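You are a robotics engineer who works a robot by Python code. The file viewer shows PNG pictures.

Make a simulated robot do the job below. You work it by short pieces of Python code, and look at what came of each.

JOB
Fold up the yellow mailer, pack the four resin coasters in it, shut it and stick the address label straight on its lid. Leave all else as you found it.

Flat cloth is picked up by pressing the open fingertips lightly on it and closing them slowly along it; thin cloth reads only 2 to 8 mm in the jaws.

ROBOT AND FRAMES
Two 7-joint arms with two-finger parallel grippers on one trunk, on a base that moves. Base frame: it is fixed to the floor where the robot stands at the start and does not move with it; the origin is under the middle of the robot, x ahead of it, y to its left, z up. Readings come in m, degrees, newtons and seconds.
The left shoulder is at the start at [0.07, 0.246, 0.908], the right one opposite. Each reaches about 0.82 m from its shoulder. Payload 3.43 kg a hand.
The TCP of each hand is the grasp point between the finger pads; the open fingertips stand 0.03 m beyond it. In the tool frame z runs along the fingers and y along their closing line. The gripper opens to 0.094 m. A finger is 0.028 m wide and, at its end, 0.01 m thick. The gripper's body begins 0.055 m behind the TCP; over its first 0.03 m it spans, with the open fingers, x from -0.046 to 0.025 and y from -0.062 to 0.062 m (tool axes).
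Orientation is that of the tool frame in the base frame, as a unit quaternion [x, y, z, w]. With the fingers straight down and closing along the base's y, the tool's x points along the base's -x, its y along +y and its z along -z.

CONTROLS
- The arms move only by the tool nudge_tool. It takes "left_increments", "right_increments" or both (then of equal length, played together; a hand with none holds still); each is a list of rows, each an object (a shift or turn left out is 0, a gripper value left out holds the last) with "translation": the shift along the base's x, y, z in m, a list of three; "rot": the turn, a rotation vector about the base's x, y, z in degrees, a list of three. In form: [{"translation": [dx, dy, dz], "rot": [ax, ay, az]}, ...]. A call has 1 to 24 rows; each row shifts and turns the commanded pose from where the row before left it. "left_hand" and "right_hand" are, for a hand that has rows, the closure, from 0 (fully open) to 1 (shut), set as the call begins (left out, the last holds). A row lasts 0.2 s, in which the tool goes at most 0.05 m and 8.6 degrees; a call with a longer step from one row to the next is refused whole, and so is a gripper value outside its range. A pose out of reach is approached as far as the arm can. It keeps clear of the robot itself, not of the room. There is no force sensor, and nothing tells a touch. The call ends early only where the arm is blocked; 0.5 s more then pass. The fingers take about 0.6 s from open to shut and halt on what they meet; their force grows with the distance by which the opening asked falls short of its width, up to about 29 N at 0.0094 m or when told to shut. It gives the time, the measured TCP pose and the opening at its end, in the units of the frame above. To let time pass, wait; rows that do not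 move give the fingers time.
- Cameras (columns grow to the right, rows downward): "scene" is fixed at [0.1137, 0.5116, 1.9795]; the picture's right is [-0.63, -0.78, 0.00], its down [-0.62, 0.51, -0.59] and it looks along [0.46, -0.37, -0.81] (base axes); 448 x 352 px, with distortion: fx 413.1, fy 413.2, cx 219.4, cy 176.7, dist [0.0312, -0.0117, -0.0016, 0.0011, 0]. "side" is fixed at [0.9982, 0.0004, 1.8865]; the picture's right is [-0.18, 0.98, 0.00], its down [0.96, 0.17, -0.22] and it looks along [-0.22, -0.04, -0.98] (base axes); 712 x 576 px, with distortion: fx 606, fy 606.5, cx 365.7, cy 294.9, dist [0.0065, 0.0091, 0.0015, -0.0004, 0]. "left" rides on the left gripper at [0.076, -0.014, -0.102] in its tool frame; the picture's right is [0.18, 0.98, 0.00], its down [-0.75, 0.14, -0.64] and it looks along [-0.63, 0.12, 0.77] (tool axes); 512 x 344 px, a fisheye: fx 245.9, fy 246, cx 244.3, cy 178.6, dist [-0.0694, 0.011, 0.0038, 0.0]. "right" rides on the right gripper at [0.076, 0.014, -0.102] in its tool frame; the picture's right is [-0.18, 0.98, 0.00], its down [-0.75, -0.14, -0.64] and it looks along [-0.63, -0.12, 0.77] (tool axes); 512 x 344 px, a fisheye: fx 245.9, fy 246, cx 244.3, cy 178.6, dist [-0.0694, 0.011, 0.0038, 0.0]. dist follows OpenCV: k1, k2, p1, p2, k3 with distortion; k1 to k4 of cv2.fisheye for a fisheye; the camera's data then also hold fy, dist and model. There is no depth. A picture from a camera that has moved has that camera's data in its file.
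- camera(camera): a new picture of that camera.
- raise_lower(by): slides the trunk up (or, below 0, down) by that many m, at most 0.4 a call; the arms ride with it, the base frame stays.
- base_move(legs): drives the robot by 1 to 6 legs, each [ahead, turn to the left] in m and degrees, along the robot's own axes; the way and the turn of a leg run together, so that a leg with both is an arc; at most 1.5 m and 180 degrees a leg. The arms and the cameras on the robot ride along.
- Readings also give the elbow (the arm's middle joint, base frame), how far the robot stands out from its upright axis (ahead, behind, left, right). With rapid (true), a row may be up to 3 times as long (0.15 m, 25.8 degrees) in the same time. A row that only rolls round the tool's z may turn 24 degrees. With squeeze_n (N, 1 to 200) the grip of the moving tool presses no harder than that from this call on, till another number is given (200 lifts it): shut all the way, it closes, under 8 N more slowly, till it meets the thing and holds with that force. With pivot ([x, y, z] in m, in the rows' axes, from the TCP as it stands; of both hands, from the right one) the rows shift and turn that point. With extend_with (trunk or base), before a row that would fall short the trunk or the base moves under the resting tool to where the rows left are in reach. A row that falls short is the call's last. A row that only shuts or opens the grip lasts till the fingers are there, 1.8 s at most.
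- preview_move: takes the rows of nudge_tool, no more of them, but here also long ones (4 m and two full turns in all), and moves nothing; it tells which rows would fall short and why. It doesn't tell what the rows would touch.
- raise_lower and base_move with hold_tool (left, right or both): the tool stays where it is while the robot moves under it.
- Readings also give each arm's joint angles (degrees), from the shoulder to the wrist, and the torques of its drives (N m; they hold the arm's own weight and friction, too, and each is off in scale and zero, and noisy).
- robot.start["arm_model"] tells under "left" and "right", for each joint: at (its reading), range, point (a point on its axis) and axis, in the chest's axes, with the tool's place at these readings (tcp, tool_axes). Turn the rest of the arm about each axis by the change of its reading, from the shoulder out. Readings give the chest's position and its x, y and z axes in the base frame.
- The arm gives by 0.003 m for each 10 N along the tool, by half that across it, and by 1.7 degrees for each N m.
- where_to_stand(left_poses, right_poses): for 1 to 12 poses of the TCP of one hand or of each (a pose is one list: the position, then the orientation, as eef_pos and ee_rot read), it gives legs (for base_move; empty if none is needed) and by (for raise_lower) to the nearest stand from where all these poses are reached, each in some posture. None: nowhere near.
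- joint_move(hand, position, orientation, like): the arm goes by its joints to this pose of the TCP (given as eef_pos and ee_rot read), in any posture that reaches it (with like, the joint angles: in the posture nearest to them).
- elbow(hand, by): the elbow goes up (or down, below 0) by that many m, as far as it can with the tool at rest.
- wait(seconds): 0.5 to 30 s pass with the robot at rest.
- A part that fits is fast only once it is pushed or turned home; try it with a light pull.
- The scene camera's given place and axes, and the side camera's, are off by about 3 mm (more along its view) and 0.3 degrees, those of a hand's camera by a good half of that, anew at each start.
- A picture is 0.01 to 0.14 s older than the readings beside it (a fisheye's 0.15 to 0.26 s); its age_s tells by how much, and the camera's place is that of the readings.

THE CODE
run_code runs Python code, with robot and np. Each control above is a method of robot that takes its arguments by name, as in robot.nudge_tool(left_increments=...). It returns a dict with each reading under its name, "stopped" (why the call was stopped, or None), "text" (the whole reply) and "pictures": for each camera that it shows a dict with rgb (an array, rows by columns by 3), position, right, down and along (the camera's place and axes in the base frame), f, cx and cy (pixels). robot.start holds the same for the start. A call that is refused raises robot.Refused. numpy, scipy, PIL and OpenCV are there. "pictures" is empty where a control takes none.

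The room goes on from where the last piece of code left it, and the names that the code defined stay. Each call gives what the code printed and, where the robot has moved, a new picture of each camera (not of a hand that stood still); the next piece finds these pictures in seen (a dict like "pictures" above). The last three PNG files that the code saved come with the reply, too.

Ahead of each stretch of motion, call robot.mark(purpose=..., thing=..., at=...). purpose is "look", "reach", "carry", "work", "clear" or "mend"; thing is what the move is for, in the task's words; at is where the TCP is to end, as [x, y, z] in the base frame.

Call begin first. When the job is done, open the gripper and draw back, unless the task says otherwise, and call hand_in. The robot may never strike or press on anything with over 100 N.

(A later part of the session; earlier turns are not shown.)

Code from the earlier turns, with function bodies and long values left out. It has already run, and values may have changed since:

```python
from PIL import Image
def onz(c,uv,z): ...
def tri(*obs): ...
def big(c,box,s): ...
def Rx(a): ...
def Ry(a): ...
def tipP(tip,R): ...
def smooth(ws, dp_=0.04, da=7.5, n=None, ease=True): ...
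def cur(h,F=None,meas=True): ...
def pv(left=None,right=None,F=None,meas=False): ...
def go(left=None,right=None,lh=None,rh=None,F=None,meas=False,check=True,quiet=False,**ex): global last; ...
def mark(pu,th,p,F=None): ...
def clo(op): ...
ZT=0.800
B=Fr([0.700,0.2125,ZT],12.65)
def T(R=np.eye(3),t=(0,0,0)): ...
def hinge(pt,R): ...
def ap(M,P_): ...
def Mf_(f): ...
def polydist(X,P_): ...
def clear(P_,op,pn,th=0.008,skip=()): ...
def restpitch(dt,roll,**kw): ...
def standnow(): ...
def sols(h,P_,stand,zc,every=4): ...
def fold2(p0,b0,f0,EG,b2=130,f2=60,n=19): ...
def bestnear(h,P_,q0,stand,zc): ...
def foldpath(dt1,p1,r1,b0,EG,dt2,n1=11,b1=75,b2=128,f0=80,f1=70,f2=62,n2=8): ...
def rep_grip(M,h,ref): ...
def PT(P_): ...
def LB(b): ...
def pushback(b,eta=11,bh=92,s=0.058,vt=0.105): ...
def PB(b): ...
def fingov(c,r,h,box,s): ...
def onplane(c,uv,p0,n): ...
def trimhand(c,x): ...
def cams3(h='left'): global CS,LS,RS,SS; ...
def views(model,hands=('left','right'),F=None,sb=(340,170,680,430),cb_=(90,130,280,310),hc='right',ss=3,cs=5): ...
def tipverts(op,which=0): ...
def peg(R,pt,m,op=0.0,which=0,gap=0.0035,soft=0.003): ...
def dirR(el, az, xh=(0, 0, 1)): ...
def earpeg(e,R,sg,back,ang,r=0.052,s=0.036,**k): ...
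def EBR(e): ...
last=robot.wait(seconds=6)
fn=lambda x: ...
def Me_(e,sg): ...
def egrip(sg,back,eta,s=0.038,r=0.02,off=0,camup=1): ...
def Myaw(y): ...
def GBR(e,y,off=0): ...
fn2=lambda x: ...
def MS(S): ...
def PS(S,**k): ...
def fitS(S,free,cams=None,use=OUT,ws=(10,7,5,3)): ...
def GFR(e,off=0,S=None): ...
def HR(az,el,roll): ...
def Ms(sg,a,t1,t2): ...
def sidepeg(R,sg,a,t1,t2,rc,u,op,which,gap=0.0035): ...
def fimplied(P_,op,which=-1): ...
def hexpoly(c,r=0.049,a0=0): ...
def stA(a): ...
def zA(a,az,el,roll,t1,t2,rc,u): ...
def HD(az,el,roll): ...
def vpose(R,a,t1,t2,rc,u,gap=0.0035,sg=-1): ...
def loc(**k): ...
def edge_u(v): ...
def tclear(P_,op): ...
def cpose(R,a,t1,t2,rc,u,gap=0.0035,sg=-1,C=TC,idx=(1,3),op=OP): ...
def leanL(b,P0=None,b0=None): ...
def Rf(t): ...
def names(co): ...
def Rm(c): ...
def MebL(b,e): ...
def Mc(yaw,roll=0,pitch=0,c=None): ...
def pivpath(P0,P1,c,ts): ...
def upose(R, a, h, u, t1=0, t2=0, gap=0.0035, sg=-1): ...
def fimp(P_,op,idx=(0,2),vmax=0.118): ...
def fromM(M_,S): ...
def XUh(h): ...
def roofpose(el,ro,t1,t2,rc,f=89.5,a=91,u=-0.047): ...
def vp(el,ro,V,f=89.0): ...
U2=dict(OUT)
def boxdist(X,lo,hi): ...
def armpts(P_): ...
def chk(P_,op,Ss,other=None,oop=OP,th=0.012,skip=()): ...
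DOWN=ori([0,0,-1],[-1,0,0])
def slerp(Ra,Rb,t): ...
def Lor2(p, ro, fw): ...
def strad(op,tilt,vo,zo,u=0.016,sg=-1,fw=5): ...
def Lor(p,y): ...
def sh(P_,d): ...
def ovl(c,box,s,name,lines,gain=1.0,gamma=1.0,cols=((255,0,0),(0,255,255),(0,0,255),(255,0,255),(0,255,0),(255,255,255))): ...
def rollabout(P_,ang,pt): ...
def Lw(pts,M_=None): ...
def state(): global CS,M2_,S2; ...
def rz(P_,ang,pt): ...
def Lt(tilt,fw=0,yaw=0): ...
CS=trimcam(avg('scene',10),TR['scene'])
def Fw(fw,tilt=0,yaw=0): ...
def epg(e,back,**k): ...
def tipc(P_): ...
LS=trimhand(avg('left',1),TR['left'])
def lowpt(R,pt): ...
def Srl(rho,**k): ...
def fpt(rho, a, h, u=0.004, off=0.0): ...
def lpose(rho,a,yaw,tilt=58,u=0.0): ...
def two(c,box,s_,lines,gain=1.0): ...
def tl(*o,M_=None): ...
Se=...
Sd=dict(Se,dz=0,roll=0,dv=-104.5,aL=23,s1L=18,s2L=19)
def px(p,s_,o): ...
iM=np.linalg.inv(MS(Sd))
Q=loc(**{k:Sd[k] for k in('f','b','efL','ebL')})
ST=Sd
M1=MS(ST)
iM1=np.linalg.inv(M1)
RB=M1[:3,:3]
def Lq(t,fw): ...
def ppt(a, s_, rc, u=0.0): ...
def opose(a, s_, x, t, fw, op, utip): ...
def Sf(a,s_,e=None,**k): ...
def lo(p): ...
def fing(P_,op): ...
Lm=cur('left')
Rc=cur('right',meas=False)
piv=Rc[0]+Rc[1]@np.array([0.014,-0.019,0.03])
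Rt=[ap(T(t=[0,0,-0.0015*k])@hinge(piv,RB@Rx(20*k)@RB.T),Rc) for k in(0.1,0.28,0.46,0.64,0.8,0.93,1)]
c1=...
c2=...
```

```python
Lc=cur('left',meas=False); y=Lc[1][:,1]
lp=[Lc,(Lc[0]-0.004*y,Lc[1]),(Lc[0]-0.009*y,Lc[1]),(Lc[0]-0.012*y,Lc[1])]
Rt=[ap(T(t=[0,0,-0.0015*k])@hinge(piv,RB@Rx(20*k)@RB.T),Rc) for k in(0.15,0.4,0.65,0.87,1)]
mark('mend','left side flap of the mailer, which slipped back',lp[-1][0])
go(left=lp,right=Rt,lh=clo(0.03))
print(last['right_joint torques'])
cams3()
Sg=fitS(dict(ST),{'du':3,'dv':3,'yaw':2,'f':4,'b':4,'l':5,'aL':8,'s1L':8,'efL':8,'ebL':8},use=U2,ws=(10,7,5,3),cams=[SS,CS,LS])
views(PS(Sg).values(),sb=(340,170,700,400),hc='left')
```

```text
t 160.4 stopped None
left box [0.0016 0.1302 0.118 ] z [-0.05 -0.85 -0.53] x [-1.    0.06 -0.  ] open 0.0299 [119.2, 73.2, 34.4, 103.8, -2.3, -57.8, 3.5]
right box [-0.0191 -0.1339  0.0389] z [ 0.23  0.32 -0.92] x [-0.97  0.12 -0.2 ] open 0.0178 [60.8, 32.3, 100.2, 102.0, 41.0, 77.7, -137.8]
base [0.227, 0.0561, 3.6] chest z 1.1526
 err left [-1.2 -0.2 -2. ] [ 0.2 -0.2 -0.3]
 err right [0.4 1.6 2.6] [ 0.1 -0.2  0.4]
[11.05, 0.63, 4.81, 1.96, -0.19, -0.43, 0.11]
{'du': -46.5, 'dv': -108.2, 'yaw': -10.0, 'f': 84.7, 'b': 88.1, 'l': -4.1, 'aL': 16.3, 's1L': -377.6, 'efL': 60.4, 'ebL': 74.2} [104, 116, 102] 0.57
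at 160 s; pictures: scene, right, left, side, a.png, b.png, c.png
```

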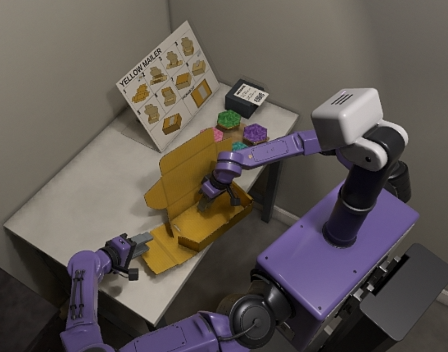

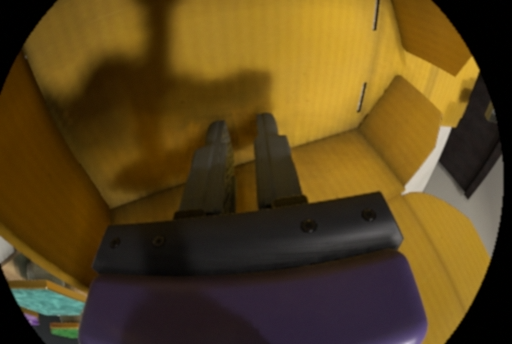

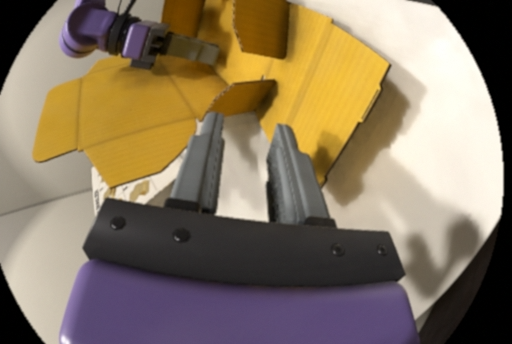

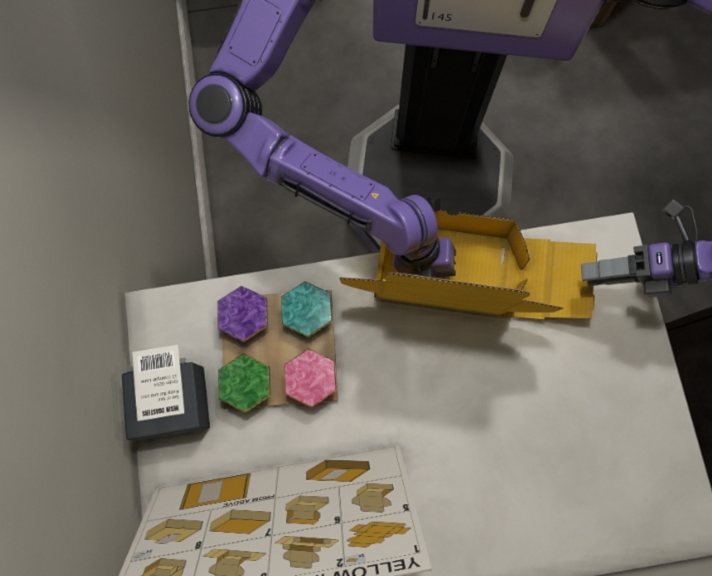

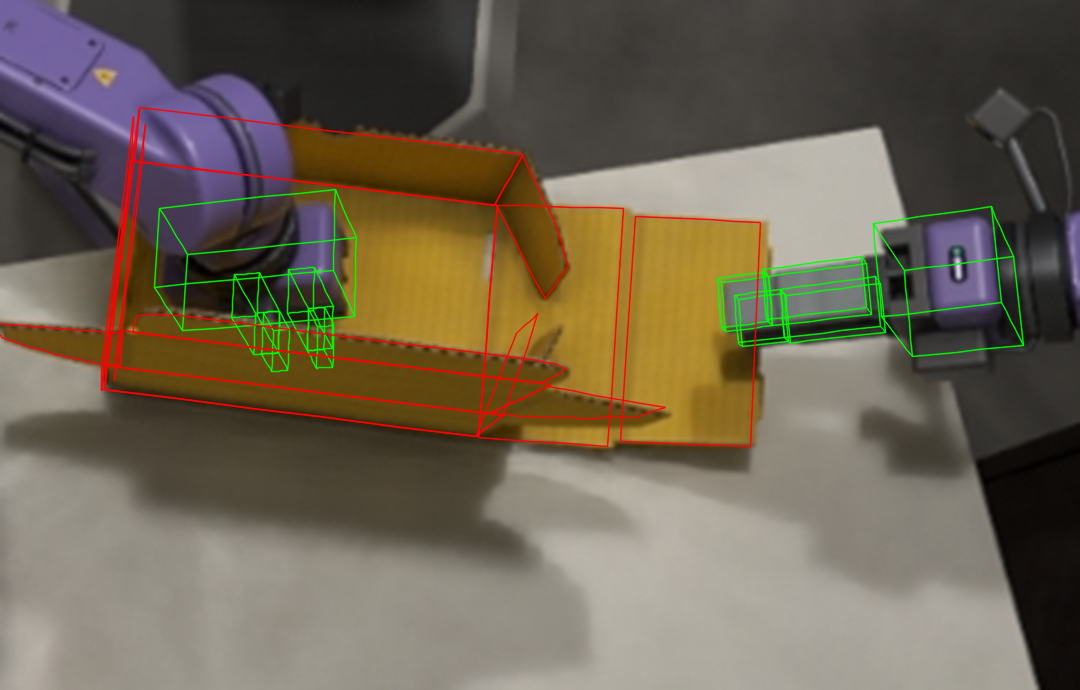

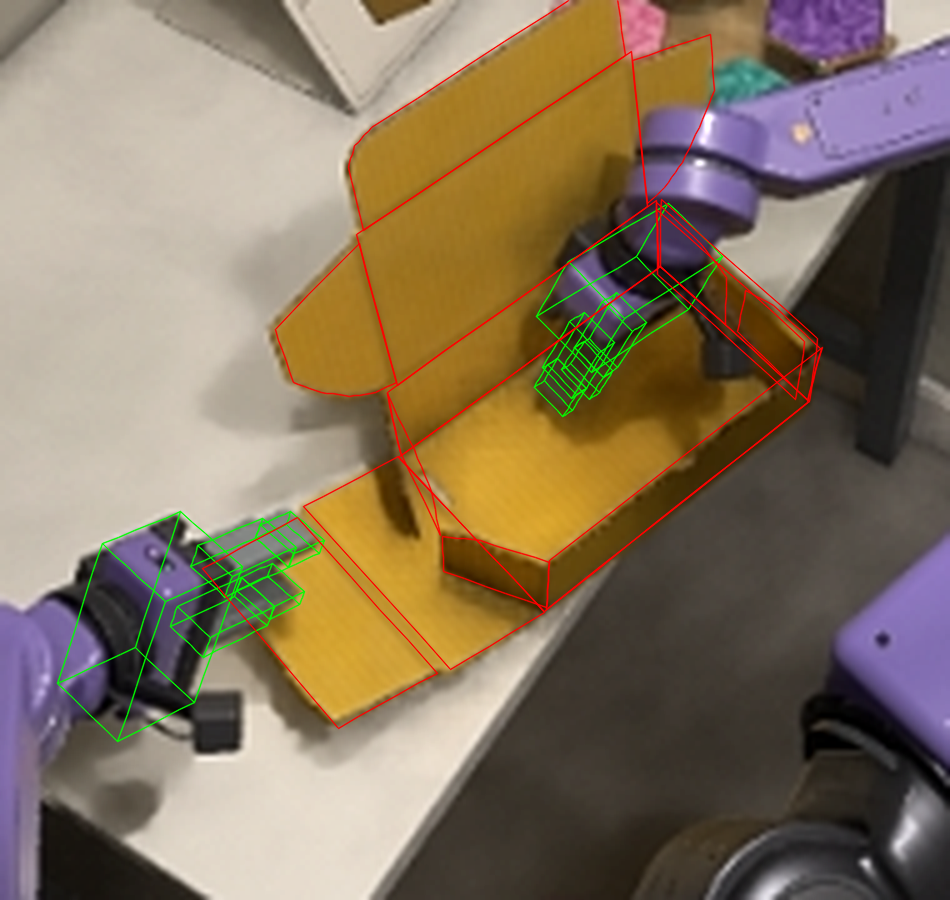

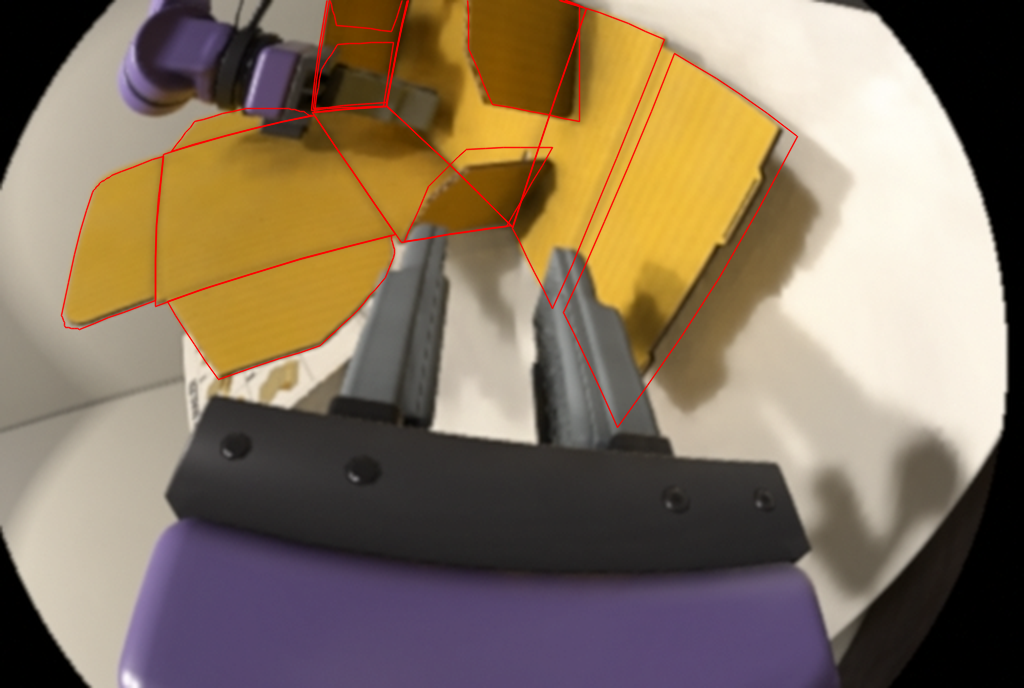

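```python
Sg=fitS(dict(ST,dv=-105.5,aL=15,s1L=1,s2L=1,efL=61,ebL=61),{'du':3,'dv':3,'yaw':2,'f':3,'b':3,'l':5,'aL':5,'s1L':3,'s2L':3,'efL':5,'ebL':5},use=U2,ws=(7,5,3),cams=[SS,CS,LS])
views(PS(Sg).values(),sb=(340,170,700,400),hc='left')
c1=tl((LS,px((780,128),2,(0,0))),(SS,px((768,222),3,(340,170))),(CS,px((338,724),5,(90,130))),M_=MS(Sg))
c2=tl((LS,px((662,38),2,(0,0))),(SS,px((624,208),3,(340,170))),(CS,px((449,668),5,(90,130))),M_=MS(Sg))
```

```text
{'du': -46.2, 'dv': -107.9, 'yaw': -10.0, 'f': 84.6, 'b': 88.5, 'l': -4.6, 'aL': 15.5, 's1L': -0.6, 's2L': -0.4, 'efL': 60.4, 'ebL': 63.8} [102, 120, 105] 0.57
[-0.0688  0.152   0.053 ] local [-0.0683  0.2649  0.053 ] [array([3. , 2.2]), array([-1.1, -1.2]), array([-0.4, -0.5])]
[-0.0882  0.0783  0.0245] local [-0.0746  0.189   0.0245] [array([-0.2,  0.4]), array([ 0.1, -0.1]), array([0.1, 0.1])]
at 160 s; pictures: a.png, b.png, c.png
```

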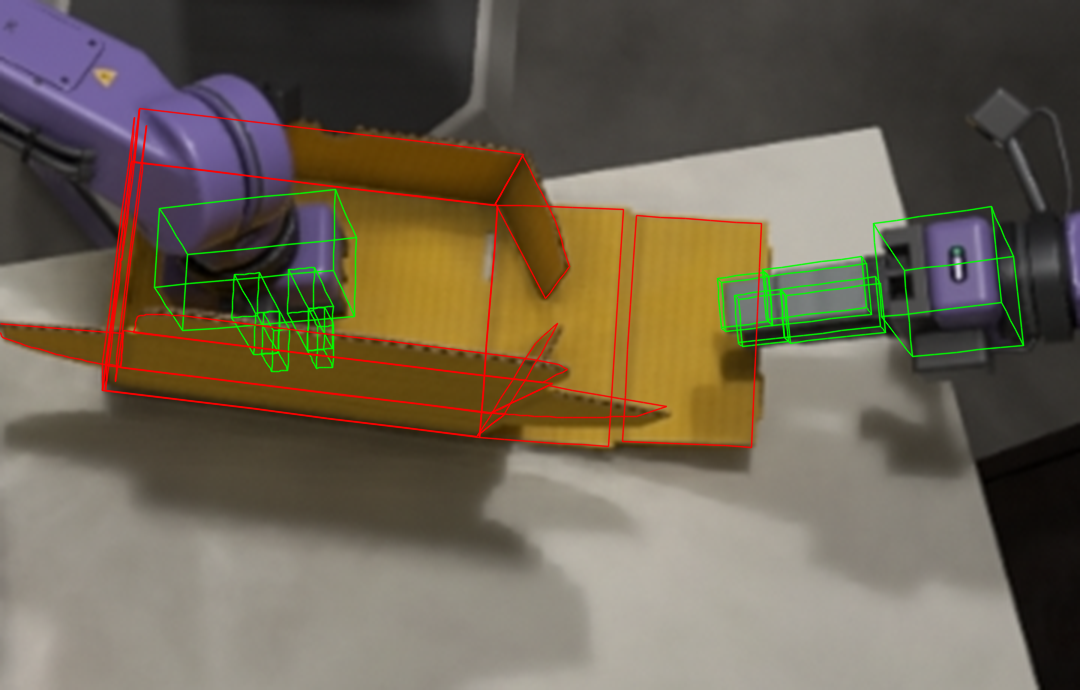

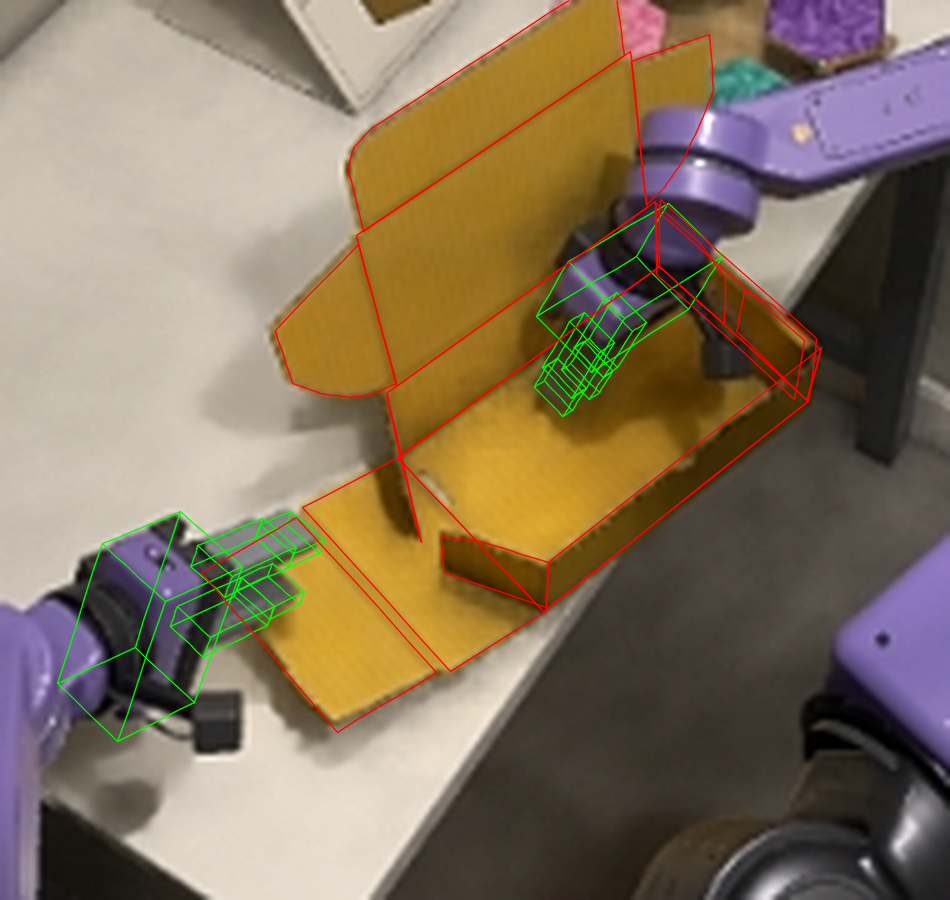

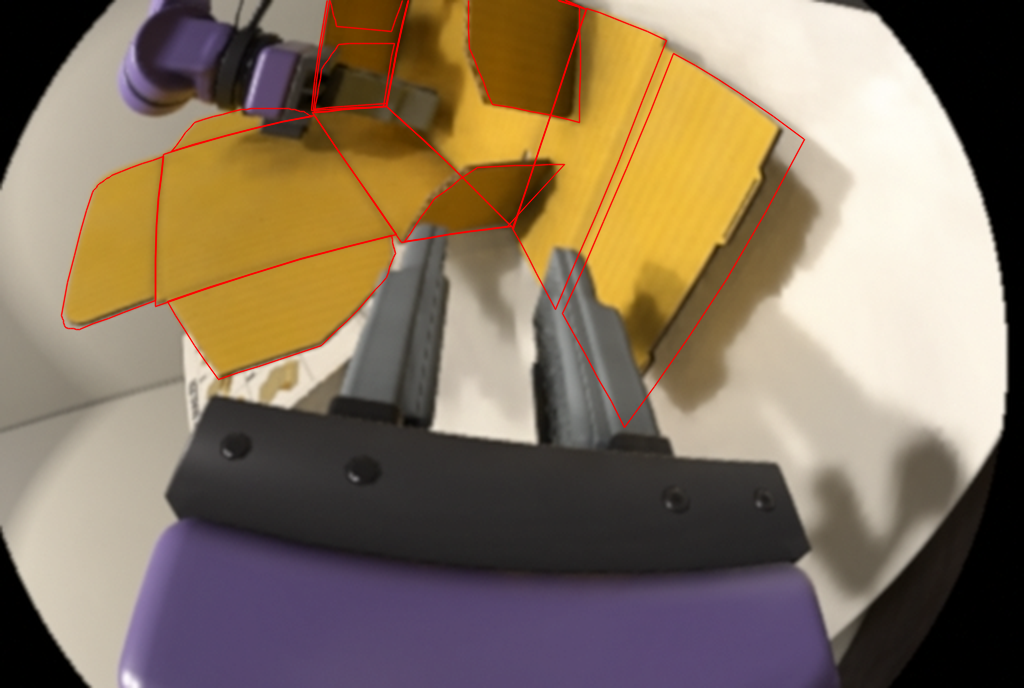

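```python
ST=dict(Sg,aL=17,s1L=1.5,s2L=1.5,dv=-107.2,efL=61,ebL=62); M1=MS(ST); iM1=np.linalg.inv(M1); RB=M1[:3,:3]
def pinch(a,s_,x,fw=15,u=0.002,off=0.0):
    R_=Lq(90-a-s_,fw); tip=(Ms(1,a,s_/2,s_/2)[2]@np.array([u,.1995+0.072-x,.0015+off,1]))[:3]
    return ap(M1,tipP(tip,R_))
Lc=cur('left',meas=False); Rc=cur('right',meas=False)
Lp=pinch(17,3,0.029)
wa=ap(M1,tipP([-0.002,0.275,0.092],Lq(62,12))); wb=ap(M1,tipP([-0.006,0.288,0.064],Lq(67,15))); wc=pinch(17,3,-0.010,u=-0.006)
lp=smooth([Lc,wa,wb,wc,Lp],dp_=0.025)
ra=(Rc[0]+np.array([-0.012,0,0.035]),Rc[1])
rb=ap(M1,tipP([-0.005,0.035,0.095],Fw(22,-10))); rc_=ap(M1,tipP([-0.018,0.105,0.104],Fw(38))); 
rd=ap(M1,tipP([-0.016,0.116,0.090],Fw(40))); re=ap(M1,tipP([0.014,0.116,0.040],Fw(40)))
rpA=smooth([Rc,ra,rb,rc_],dp_=0.035); n_=max(len(lp),len(rpA)); lp=smooth([Lc,wa,wb,wc,Lp],dp_=0.025,n=n_); rpA=smooth([Rc,ra,rb,rc_],dp_=0.035,n=n_)
for P_,Q_ in zip(lp,rpA): print(lo(tipc(P_)).round(3),chk(P_,0.03,[ST],other=Q_,oop=0.018,th=0.009),'|',lo(tipc(Q_)).round(3),chk(Q_,0.018,[ST],th=0.012))
rpB=smooth([rc_,rd,re],dp_=0.02)
for Q_ in rpB: print(lo(tipc(Q_)).round(3),chk(Q_,0.078,[ST],other=Lp,oop=0.006,th=0.01))
for a,q in((50,12),(52,12),(52,16),(55,12)): print(a,q,chk(re,0.018,[Sf(a,q,90)],other=pinch(a,q,0.029,8),oop=0.006,th=0.015,skip=('efL','ebL')))
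print(pv(left=lp,right=rpA+rpB))
```

```text
[0.006 0.246 0.103] [] | [ 0.028 -0.001  0.031] []
[0.    0.266 0.097] [] | [0.015 0.002 0.061] []
[-0.004  0.282  0.083] [] | [0.003 0.017 0.084] []
[-0.006  0.288  0.063] ['cab 25'] | [-0.006  0.038  0.096] []
[-0.005  0.268  0.052] ['cab 28'] | [-0.012  0.062  0.1  ] []
[-0.001  0.247  0.043] ['cab 30'] | [-0.016  0.09   0.103] []
[0.002 0.236 0.041] ['cab 29'] | [-0.018  0.105  0.104] []
[-0.017  0.114  0.095] []
[-0.012  0.117  0.078] ['tip+/efL 8']
[-0.003  0.117  0.062] ['tip+/efL 7']
[0.008 0.117 0.047] ['fin+/efL 7', 'tip+/ebL 8', 'tip+/efL 7']
[0.014 0.116 0.04 ] ['fin+/efL 6', 'tip+/ebL 7', 'tip+/efL 9']
50 12 ['body/siL 12', 'fin+/soL 10', 'tip+/soL 3', 'other 18']
52 12 ['body/siL 9', 'fin+/soL 9', 'tip+/soL 2', 'other 14']
52 16 ['body/siL 7', 'fin+/soL 9', 'tip+/soL 2', 'other 11']
55 12 ['body/siL 3', 'fin+/soL 6', 'tip+/soL -0', 'other 10']
every row is in reach
at 160 s; pictures: scene, side
```

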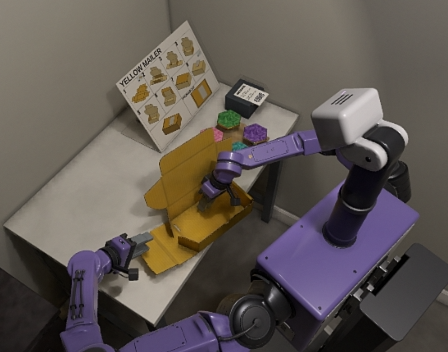

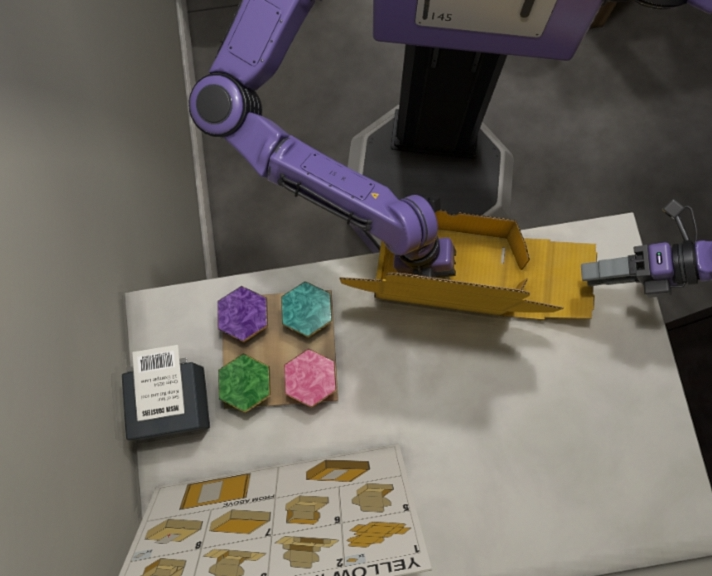

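```python
lp=smooth([Lc,wa,wb,wc,Lp],dp_=0.025,n=9); rpA=[Rc]+smooth([Rc,ra,rb,rc_],dp_=0.035,n=8)
mark('mend','left side flap and ears of the mailer',Lp[0])
go(left=lp,right=rpA)
cams3()
Sh=fitS(dict(ST),{'du':3,'dv':3,'yaw':2,'f':3,'b':3,'l':5,'efL':5,'ebL':5},use=U2,ws=(7,5,3),cams=[SS,CS,LS])
views(PS(Sh).values(),sb=(340,170,700,400),hc='left')
```

```text
t 162.8 stopped None
left box [-0.0079  0.1412  0.0521] z [ 0.1  -0.94 -0.33] x [-0.99 -0.07 -0.09] open 0.0299 [99.8, 72.3, 36.7, 98.3, 26.0, -55.5, -33.3]
right box [-0.0648 -0.0075  0.1286] z [ 0.61 -0.1  -0.79] x [-0.78  0.14 -0.61] open 0.0182 [85.4, 0.2, 81.0, 104.1, 9.4, 113.9, -110.6]
base [0.2269, 0.0561, 3.6] chest z 1.1514
 err left [-0.4  0.8  1.4] [-0.1 -0.1 -0.2]
 err right [0.3 2.9 1. ] [0.3 0.1 0.3]
{'du': -47.4, 'dv': -107.0, 'yaw': -10.5, 'f': 82.6, 'b': 87.1, 'l': -3.5, 'efL': 62.1, 'ebL': 61.8} [105, 122, 98] 0.67
at 163 s; pictures: scene, right, left, side, a.png, b.png, c.png
```

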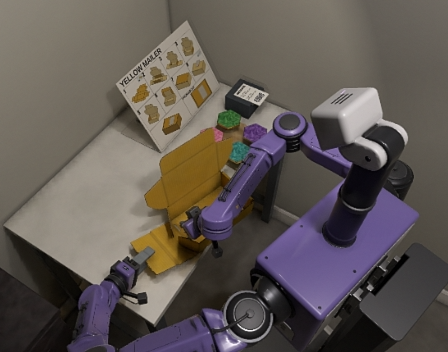

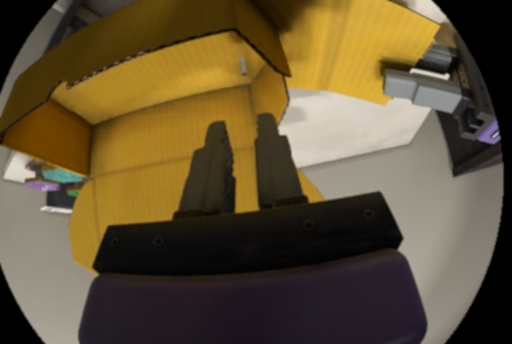

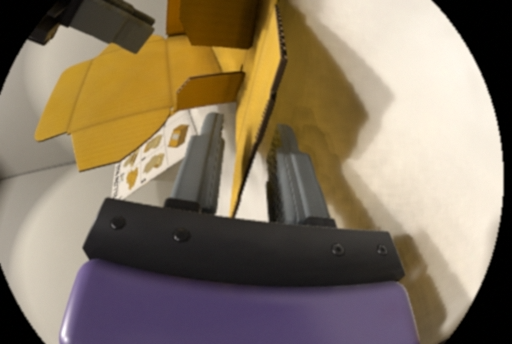

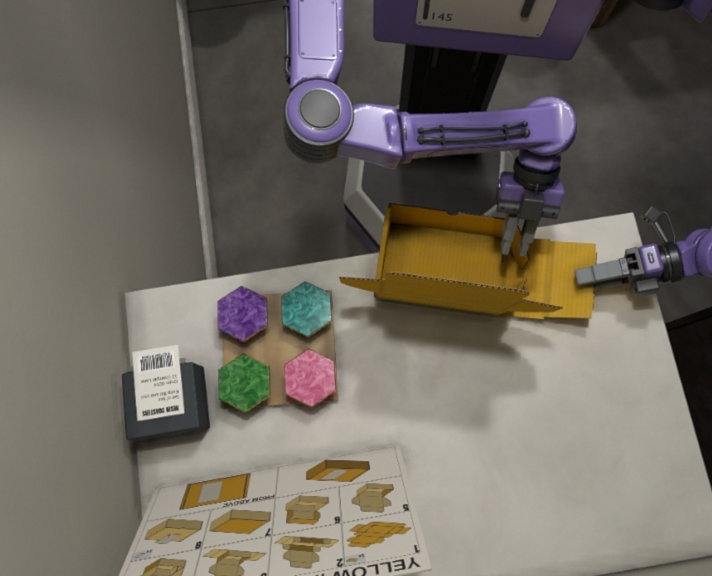

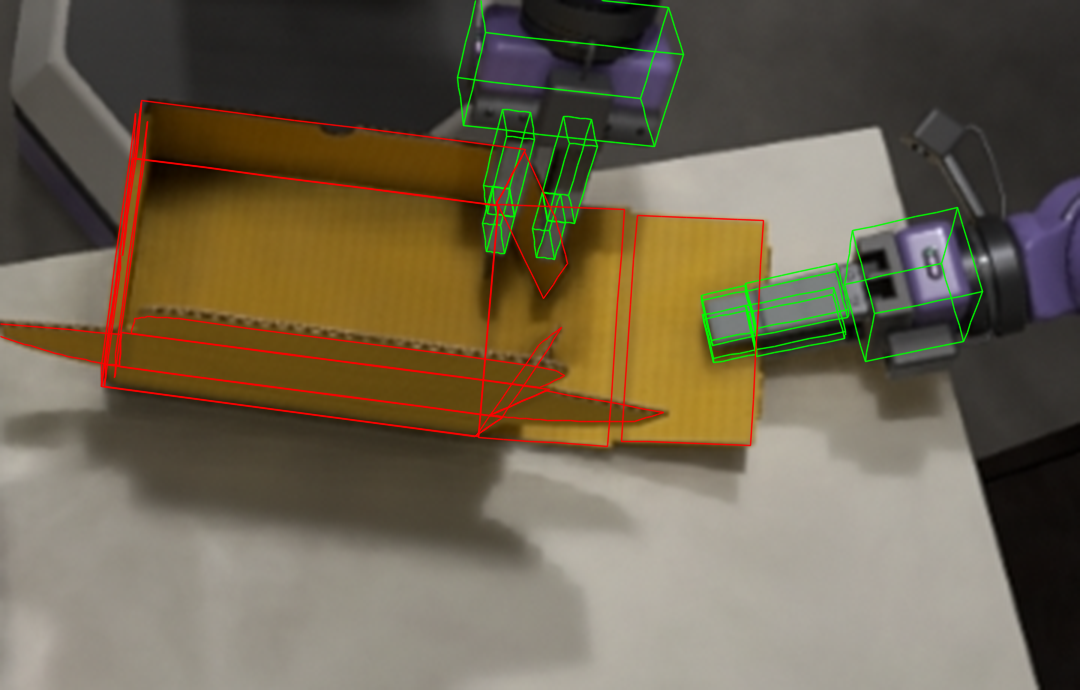

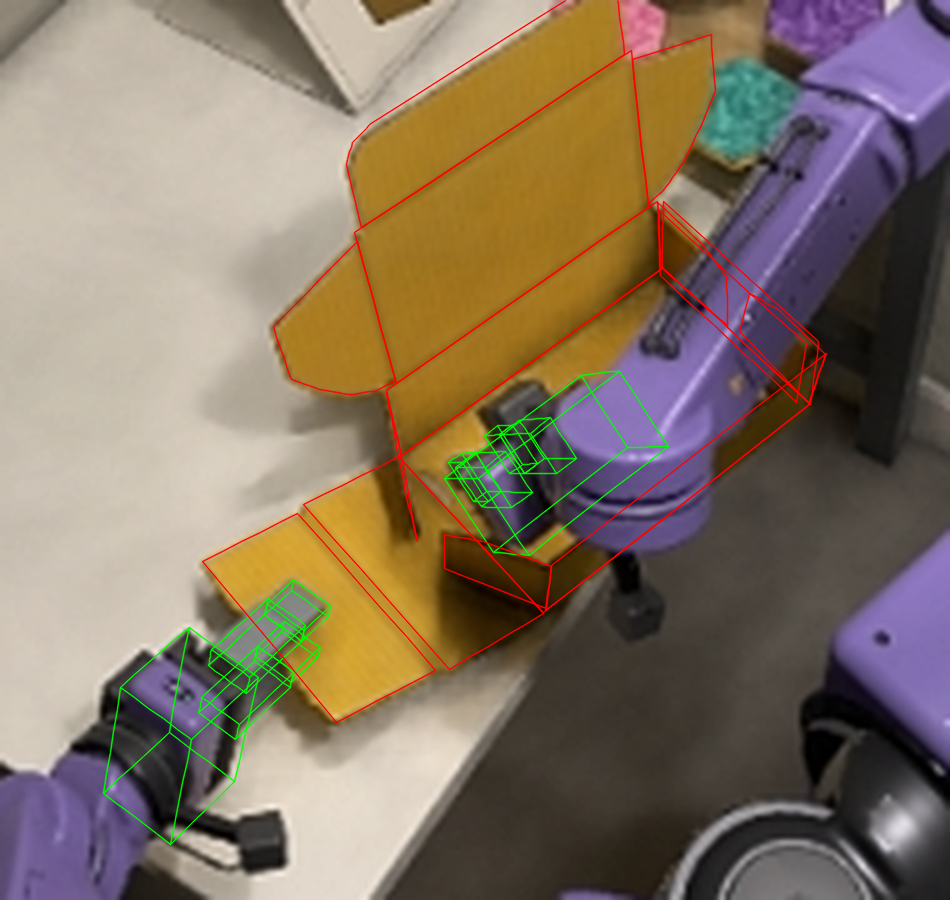

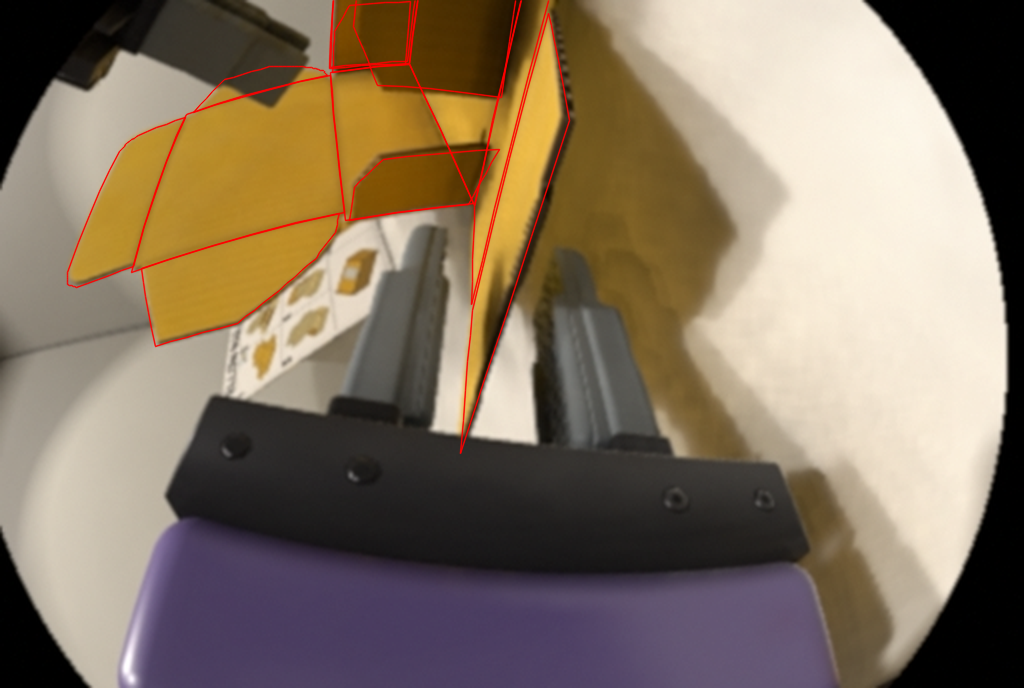

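```python
Rc=cur('right',meas=False); Lc=cur('left',meas=False)
rd=ap(M1,tipP([-0.016,0.112,0.090],Fw(40))); re=ap(M1,tipP([0.014,0.111,0.040],Fw(40)))
rpB=[(Rc[0]+(rd[0]-Rc[0])*0.3,slerp(Rc[1],rd[1],0.5))]; rpB+=smooth([rpB[0],rd,re],dp_=0.022)
mark('mend','left ears of the mailer',re[0])
go(left=[Lc],right=rpB,lh=1.0,rh=clo(0.088))
cams3()
views(PS(ST).values(),sb=(340,170,700,400),hc='left')
```

```text
t 164.4 stopped None
left box [-0.0076  0.1414  0.0519] z [ 0.1  -0.94 -0.33] x [-0.99 -0.07 -0.09] open 0.0063 [99.4, 72.0, 36.8, 98.0, 26.3, -55.5, -33.7]
right box [-0.0329 -0.0102  0.0631] z [ 0.63 -0.11 -0.77] x [-0.75  0.13 -0.64] open 0.0878 [77.8, -0.9, 76.1, 95.1, 3.9, 104.7, -107.6]
base [0.227, 0.0561, 3.6] chest z 1.1542
 err left [-0.1  1.   1.2] [-0.  -0.  -0.1]
 err right [ 0.4 -0.4  0.1] [ 0.2 -0.1  0.2]
at 164 s; pictures: scene, right, left, side, a.png, b.png, c.png
```

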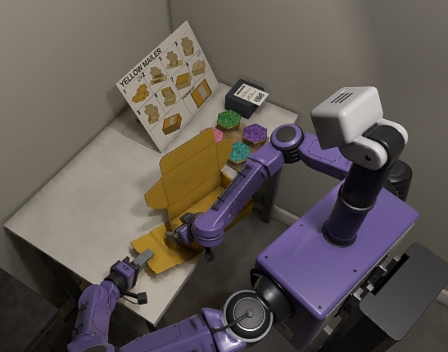

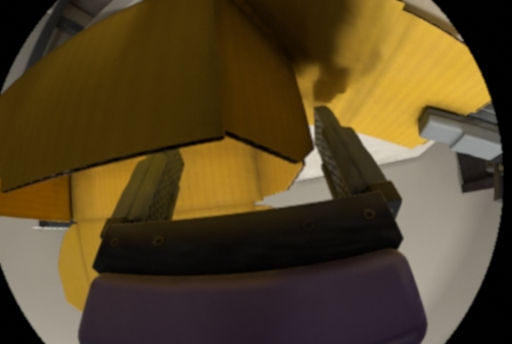

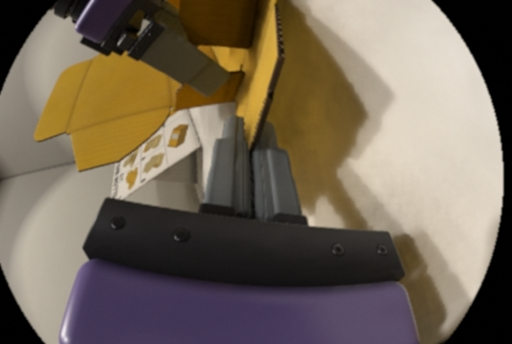

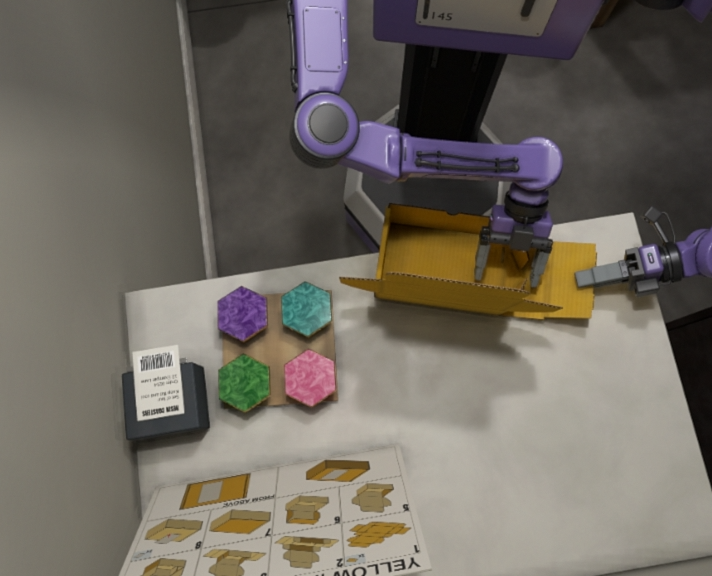

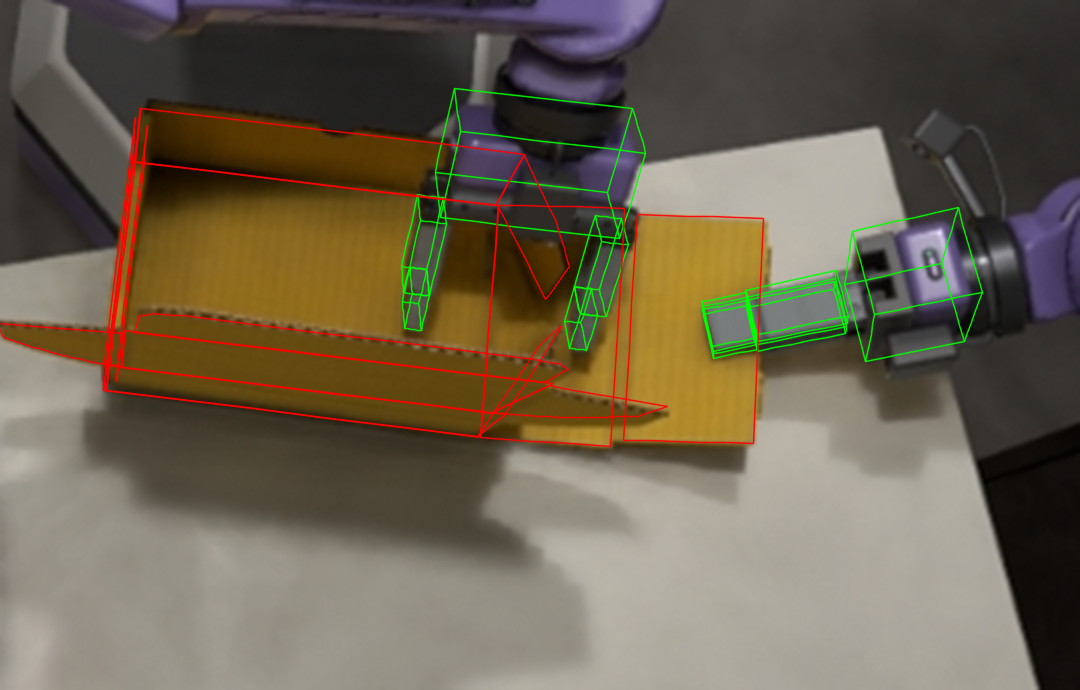

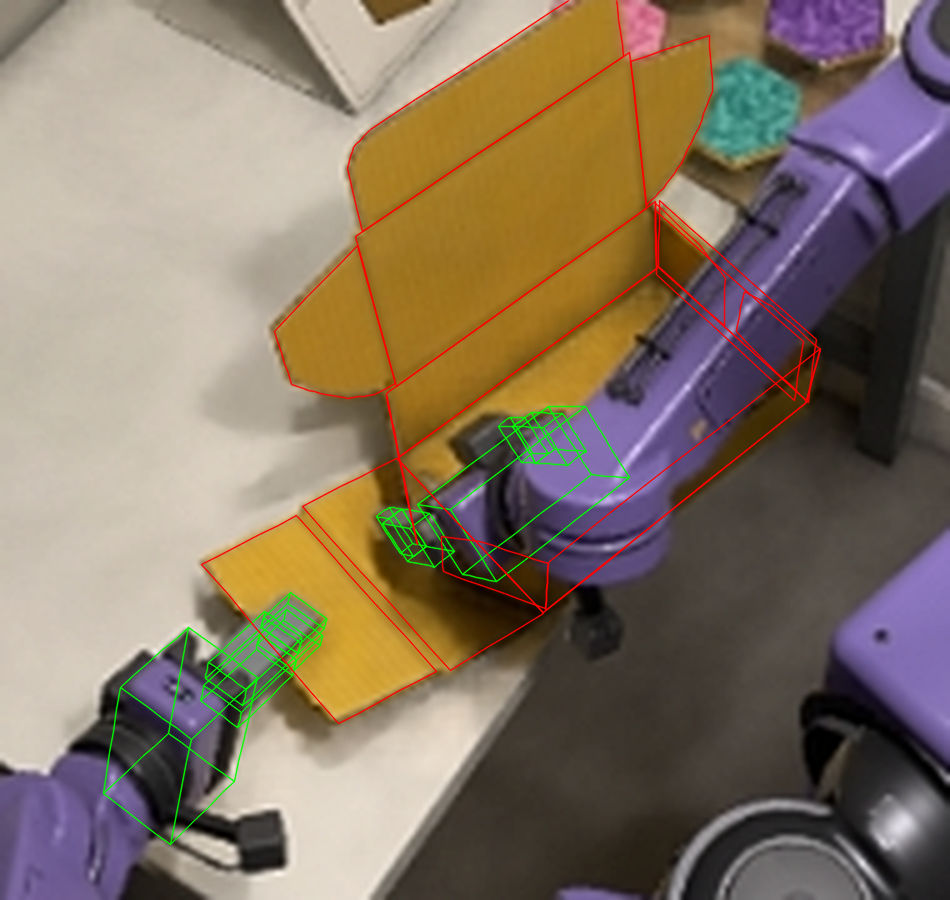

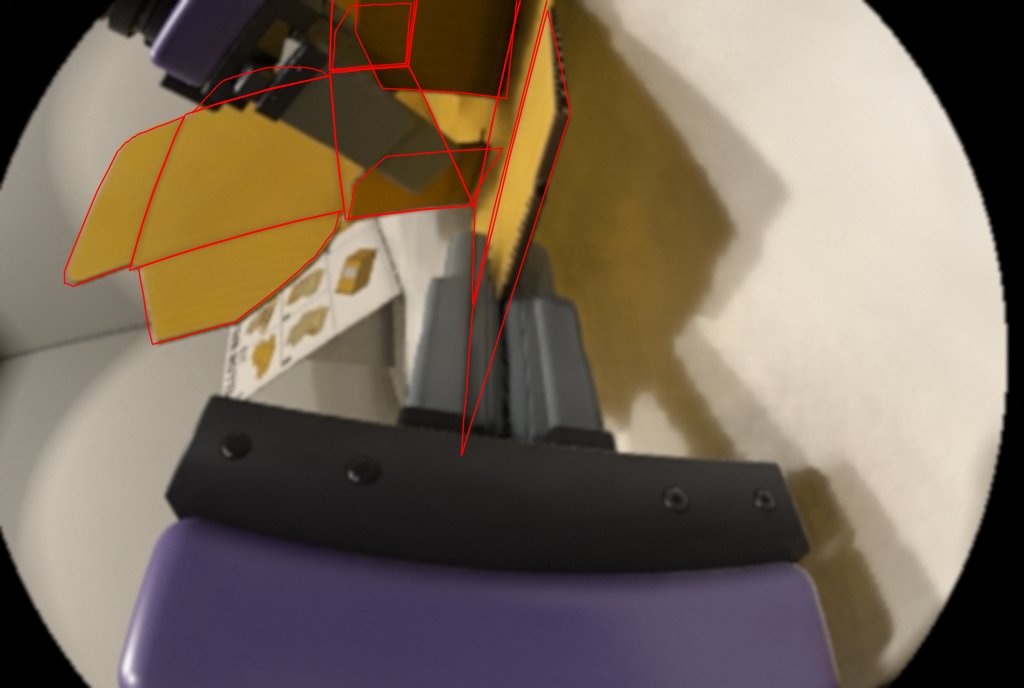

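```python
Lc=cur('left',meas=False); Rc=cur('right',meas=False)
def carry(P_,a0,s0,a1,s1): return ap(M1@Ms(1,a1,s1/2,s1/2)[2]@np.linalg.inv(Ms(1,a0,s0/2,s0/2)[2])@iM1,P_)
seq=[(20,4),(25,6),(31,8),(37,9.5),(43,11),(48,12),(52,12)]
lp=[Lc]*3+[carry(Lc,17,3,a,q) for a,q in seq]
print(chk(Rc,0.006,[Sf(52,12,92)],other=lp[-1],oop=0.006,th=0.015,skip=('efL','ebL')))
mark('work','left side flap of the mailer',lp[-1][0])
go(left=lp,right=[Rc],rh=1.0)
cams3()
Si=fitS(Sf(52,12,91),{'du':3,'dv':3,'dz':2,'roll':1,'yaw':2,'f':3,'b':3,'l':5,'aL':5,'s1L':4},use=U2,ws=(10,7,5,3),cams=[SS,CS,LS])
views(PS(Si).values(),sb=(340,170,700,400),hc='right')
```

```text
['body/siL 13', 'tip+/soL 10', 'other 18']
t 167.7 stopped None
left box [-0.0193  0.0755  0.1342] z [ 0.19 -0.46 -0.87] x [-0.97  0.05 -0.24] open 0.0063 [149.6, 34.8, 7.5, 126.0, -18.6, -16.2, 13.7]
right box [-0.0339 -0.0118  0.0634] z [ 0.63 -0.11 -0.77] x [-0.76  0.13 -0.64] open 0.006 [78.0, -0.9, 76.2, 95.1, 4.2, 104.9, -107.8]
base [0.2269, 0.0561, 3.6] chest z 1.1541
 err left [-0.6 -0.8  1.8] [ 0.3 -0.2  0.3]
 err right [-0.5 -1.9  0.4] [ 0.   0.1 -0. ]
{'du': -48.4, 'dv': -108.4, 'dz': -3.7, 'roll': 0.3, 'yaw': -10.7, 'f': 82.5, 'b': 84.1, 'l': 0.4, 'aL': 55.5, 's1L': -5.4} [93, 90, 38] 0.36
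at 168 s; pictures: scene, right, left, side, a.png, b.png, c.png
```

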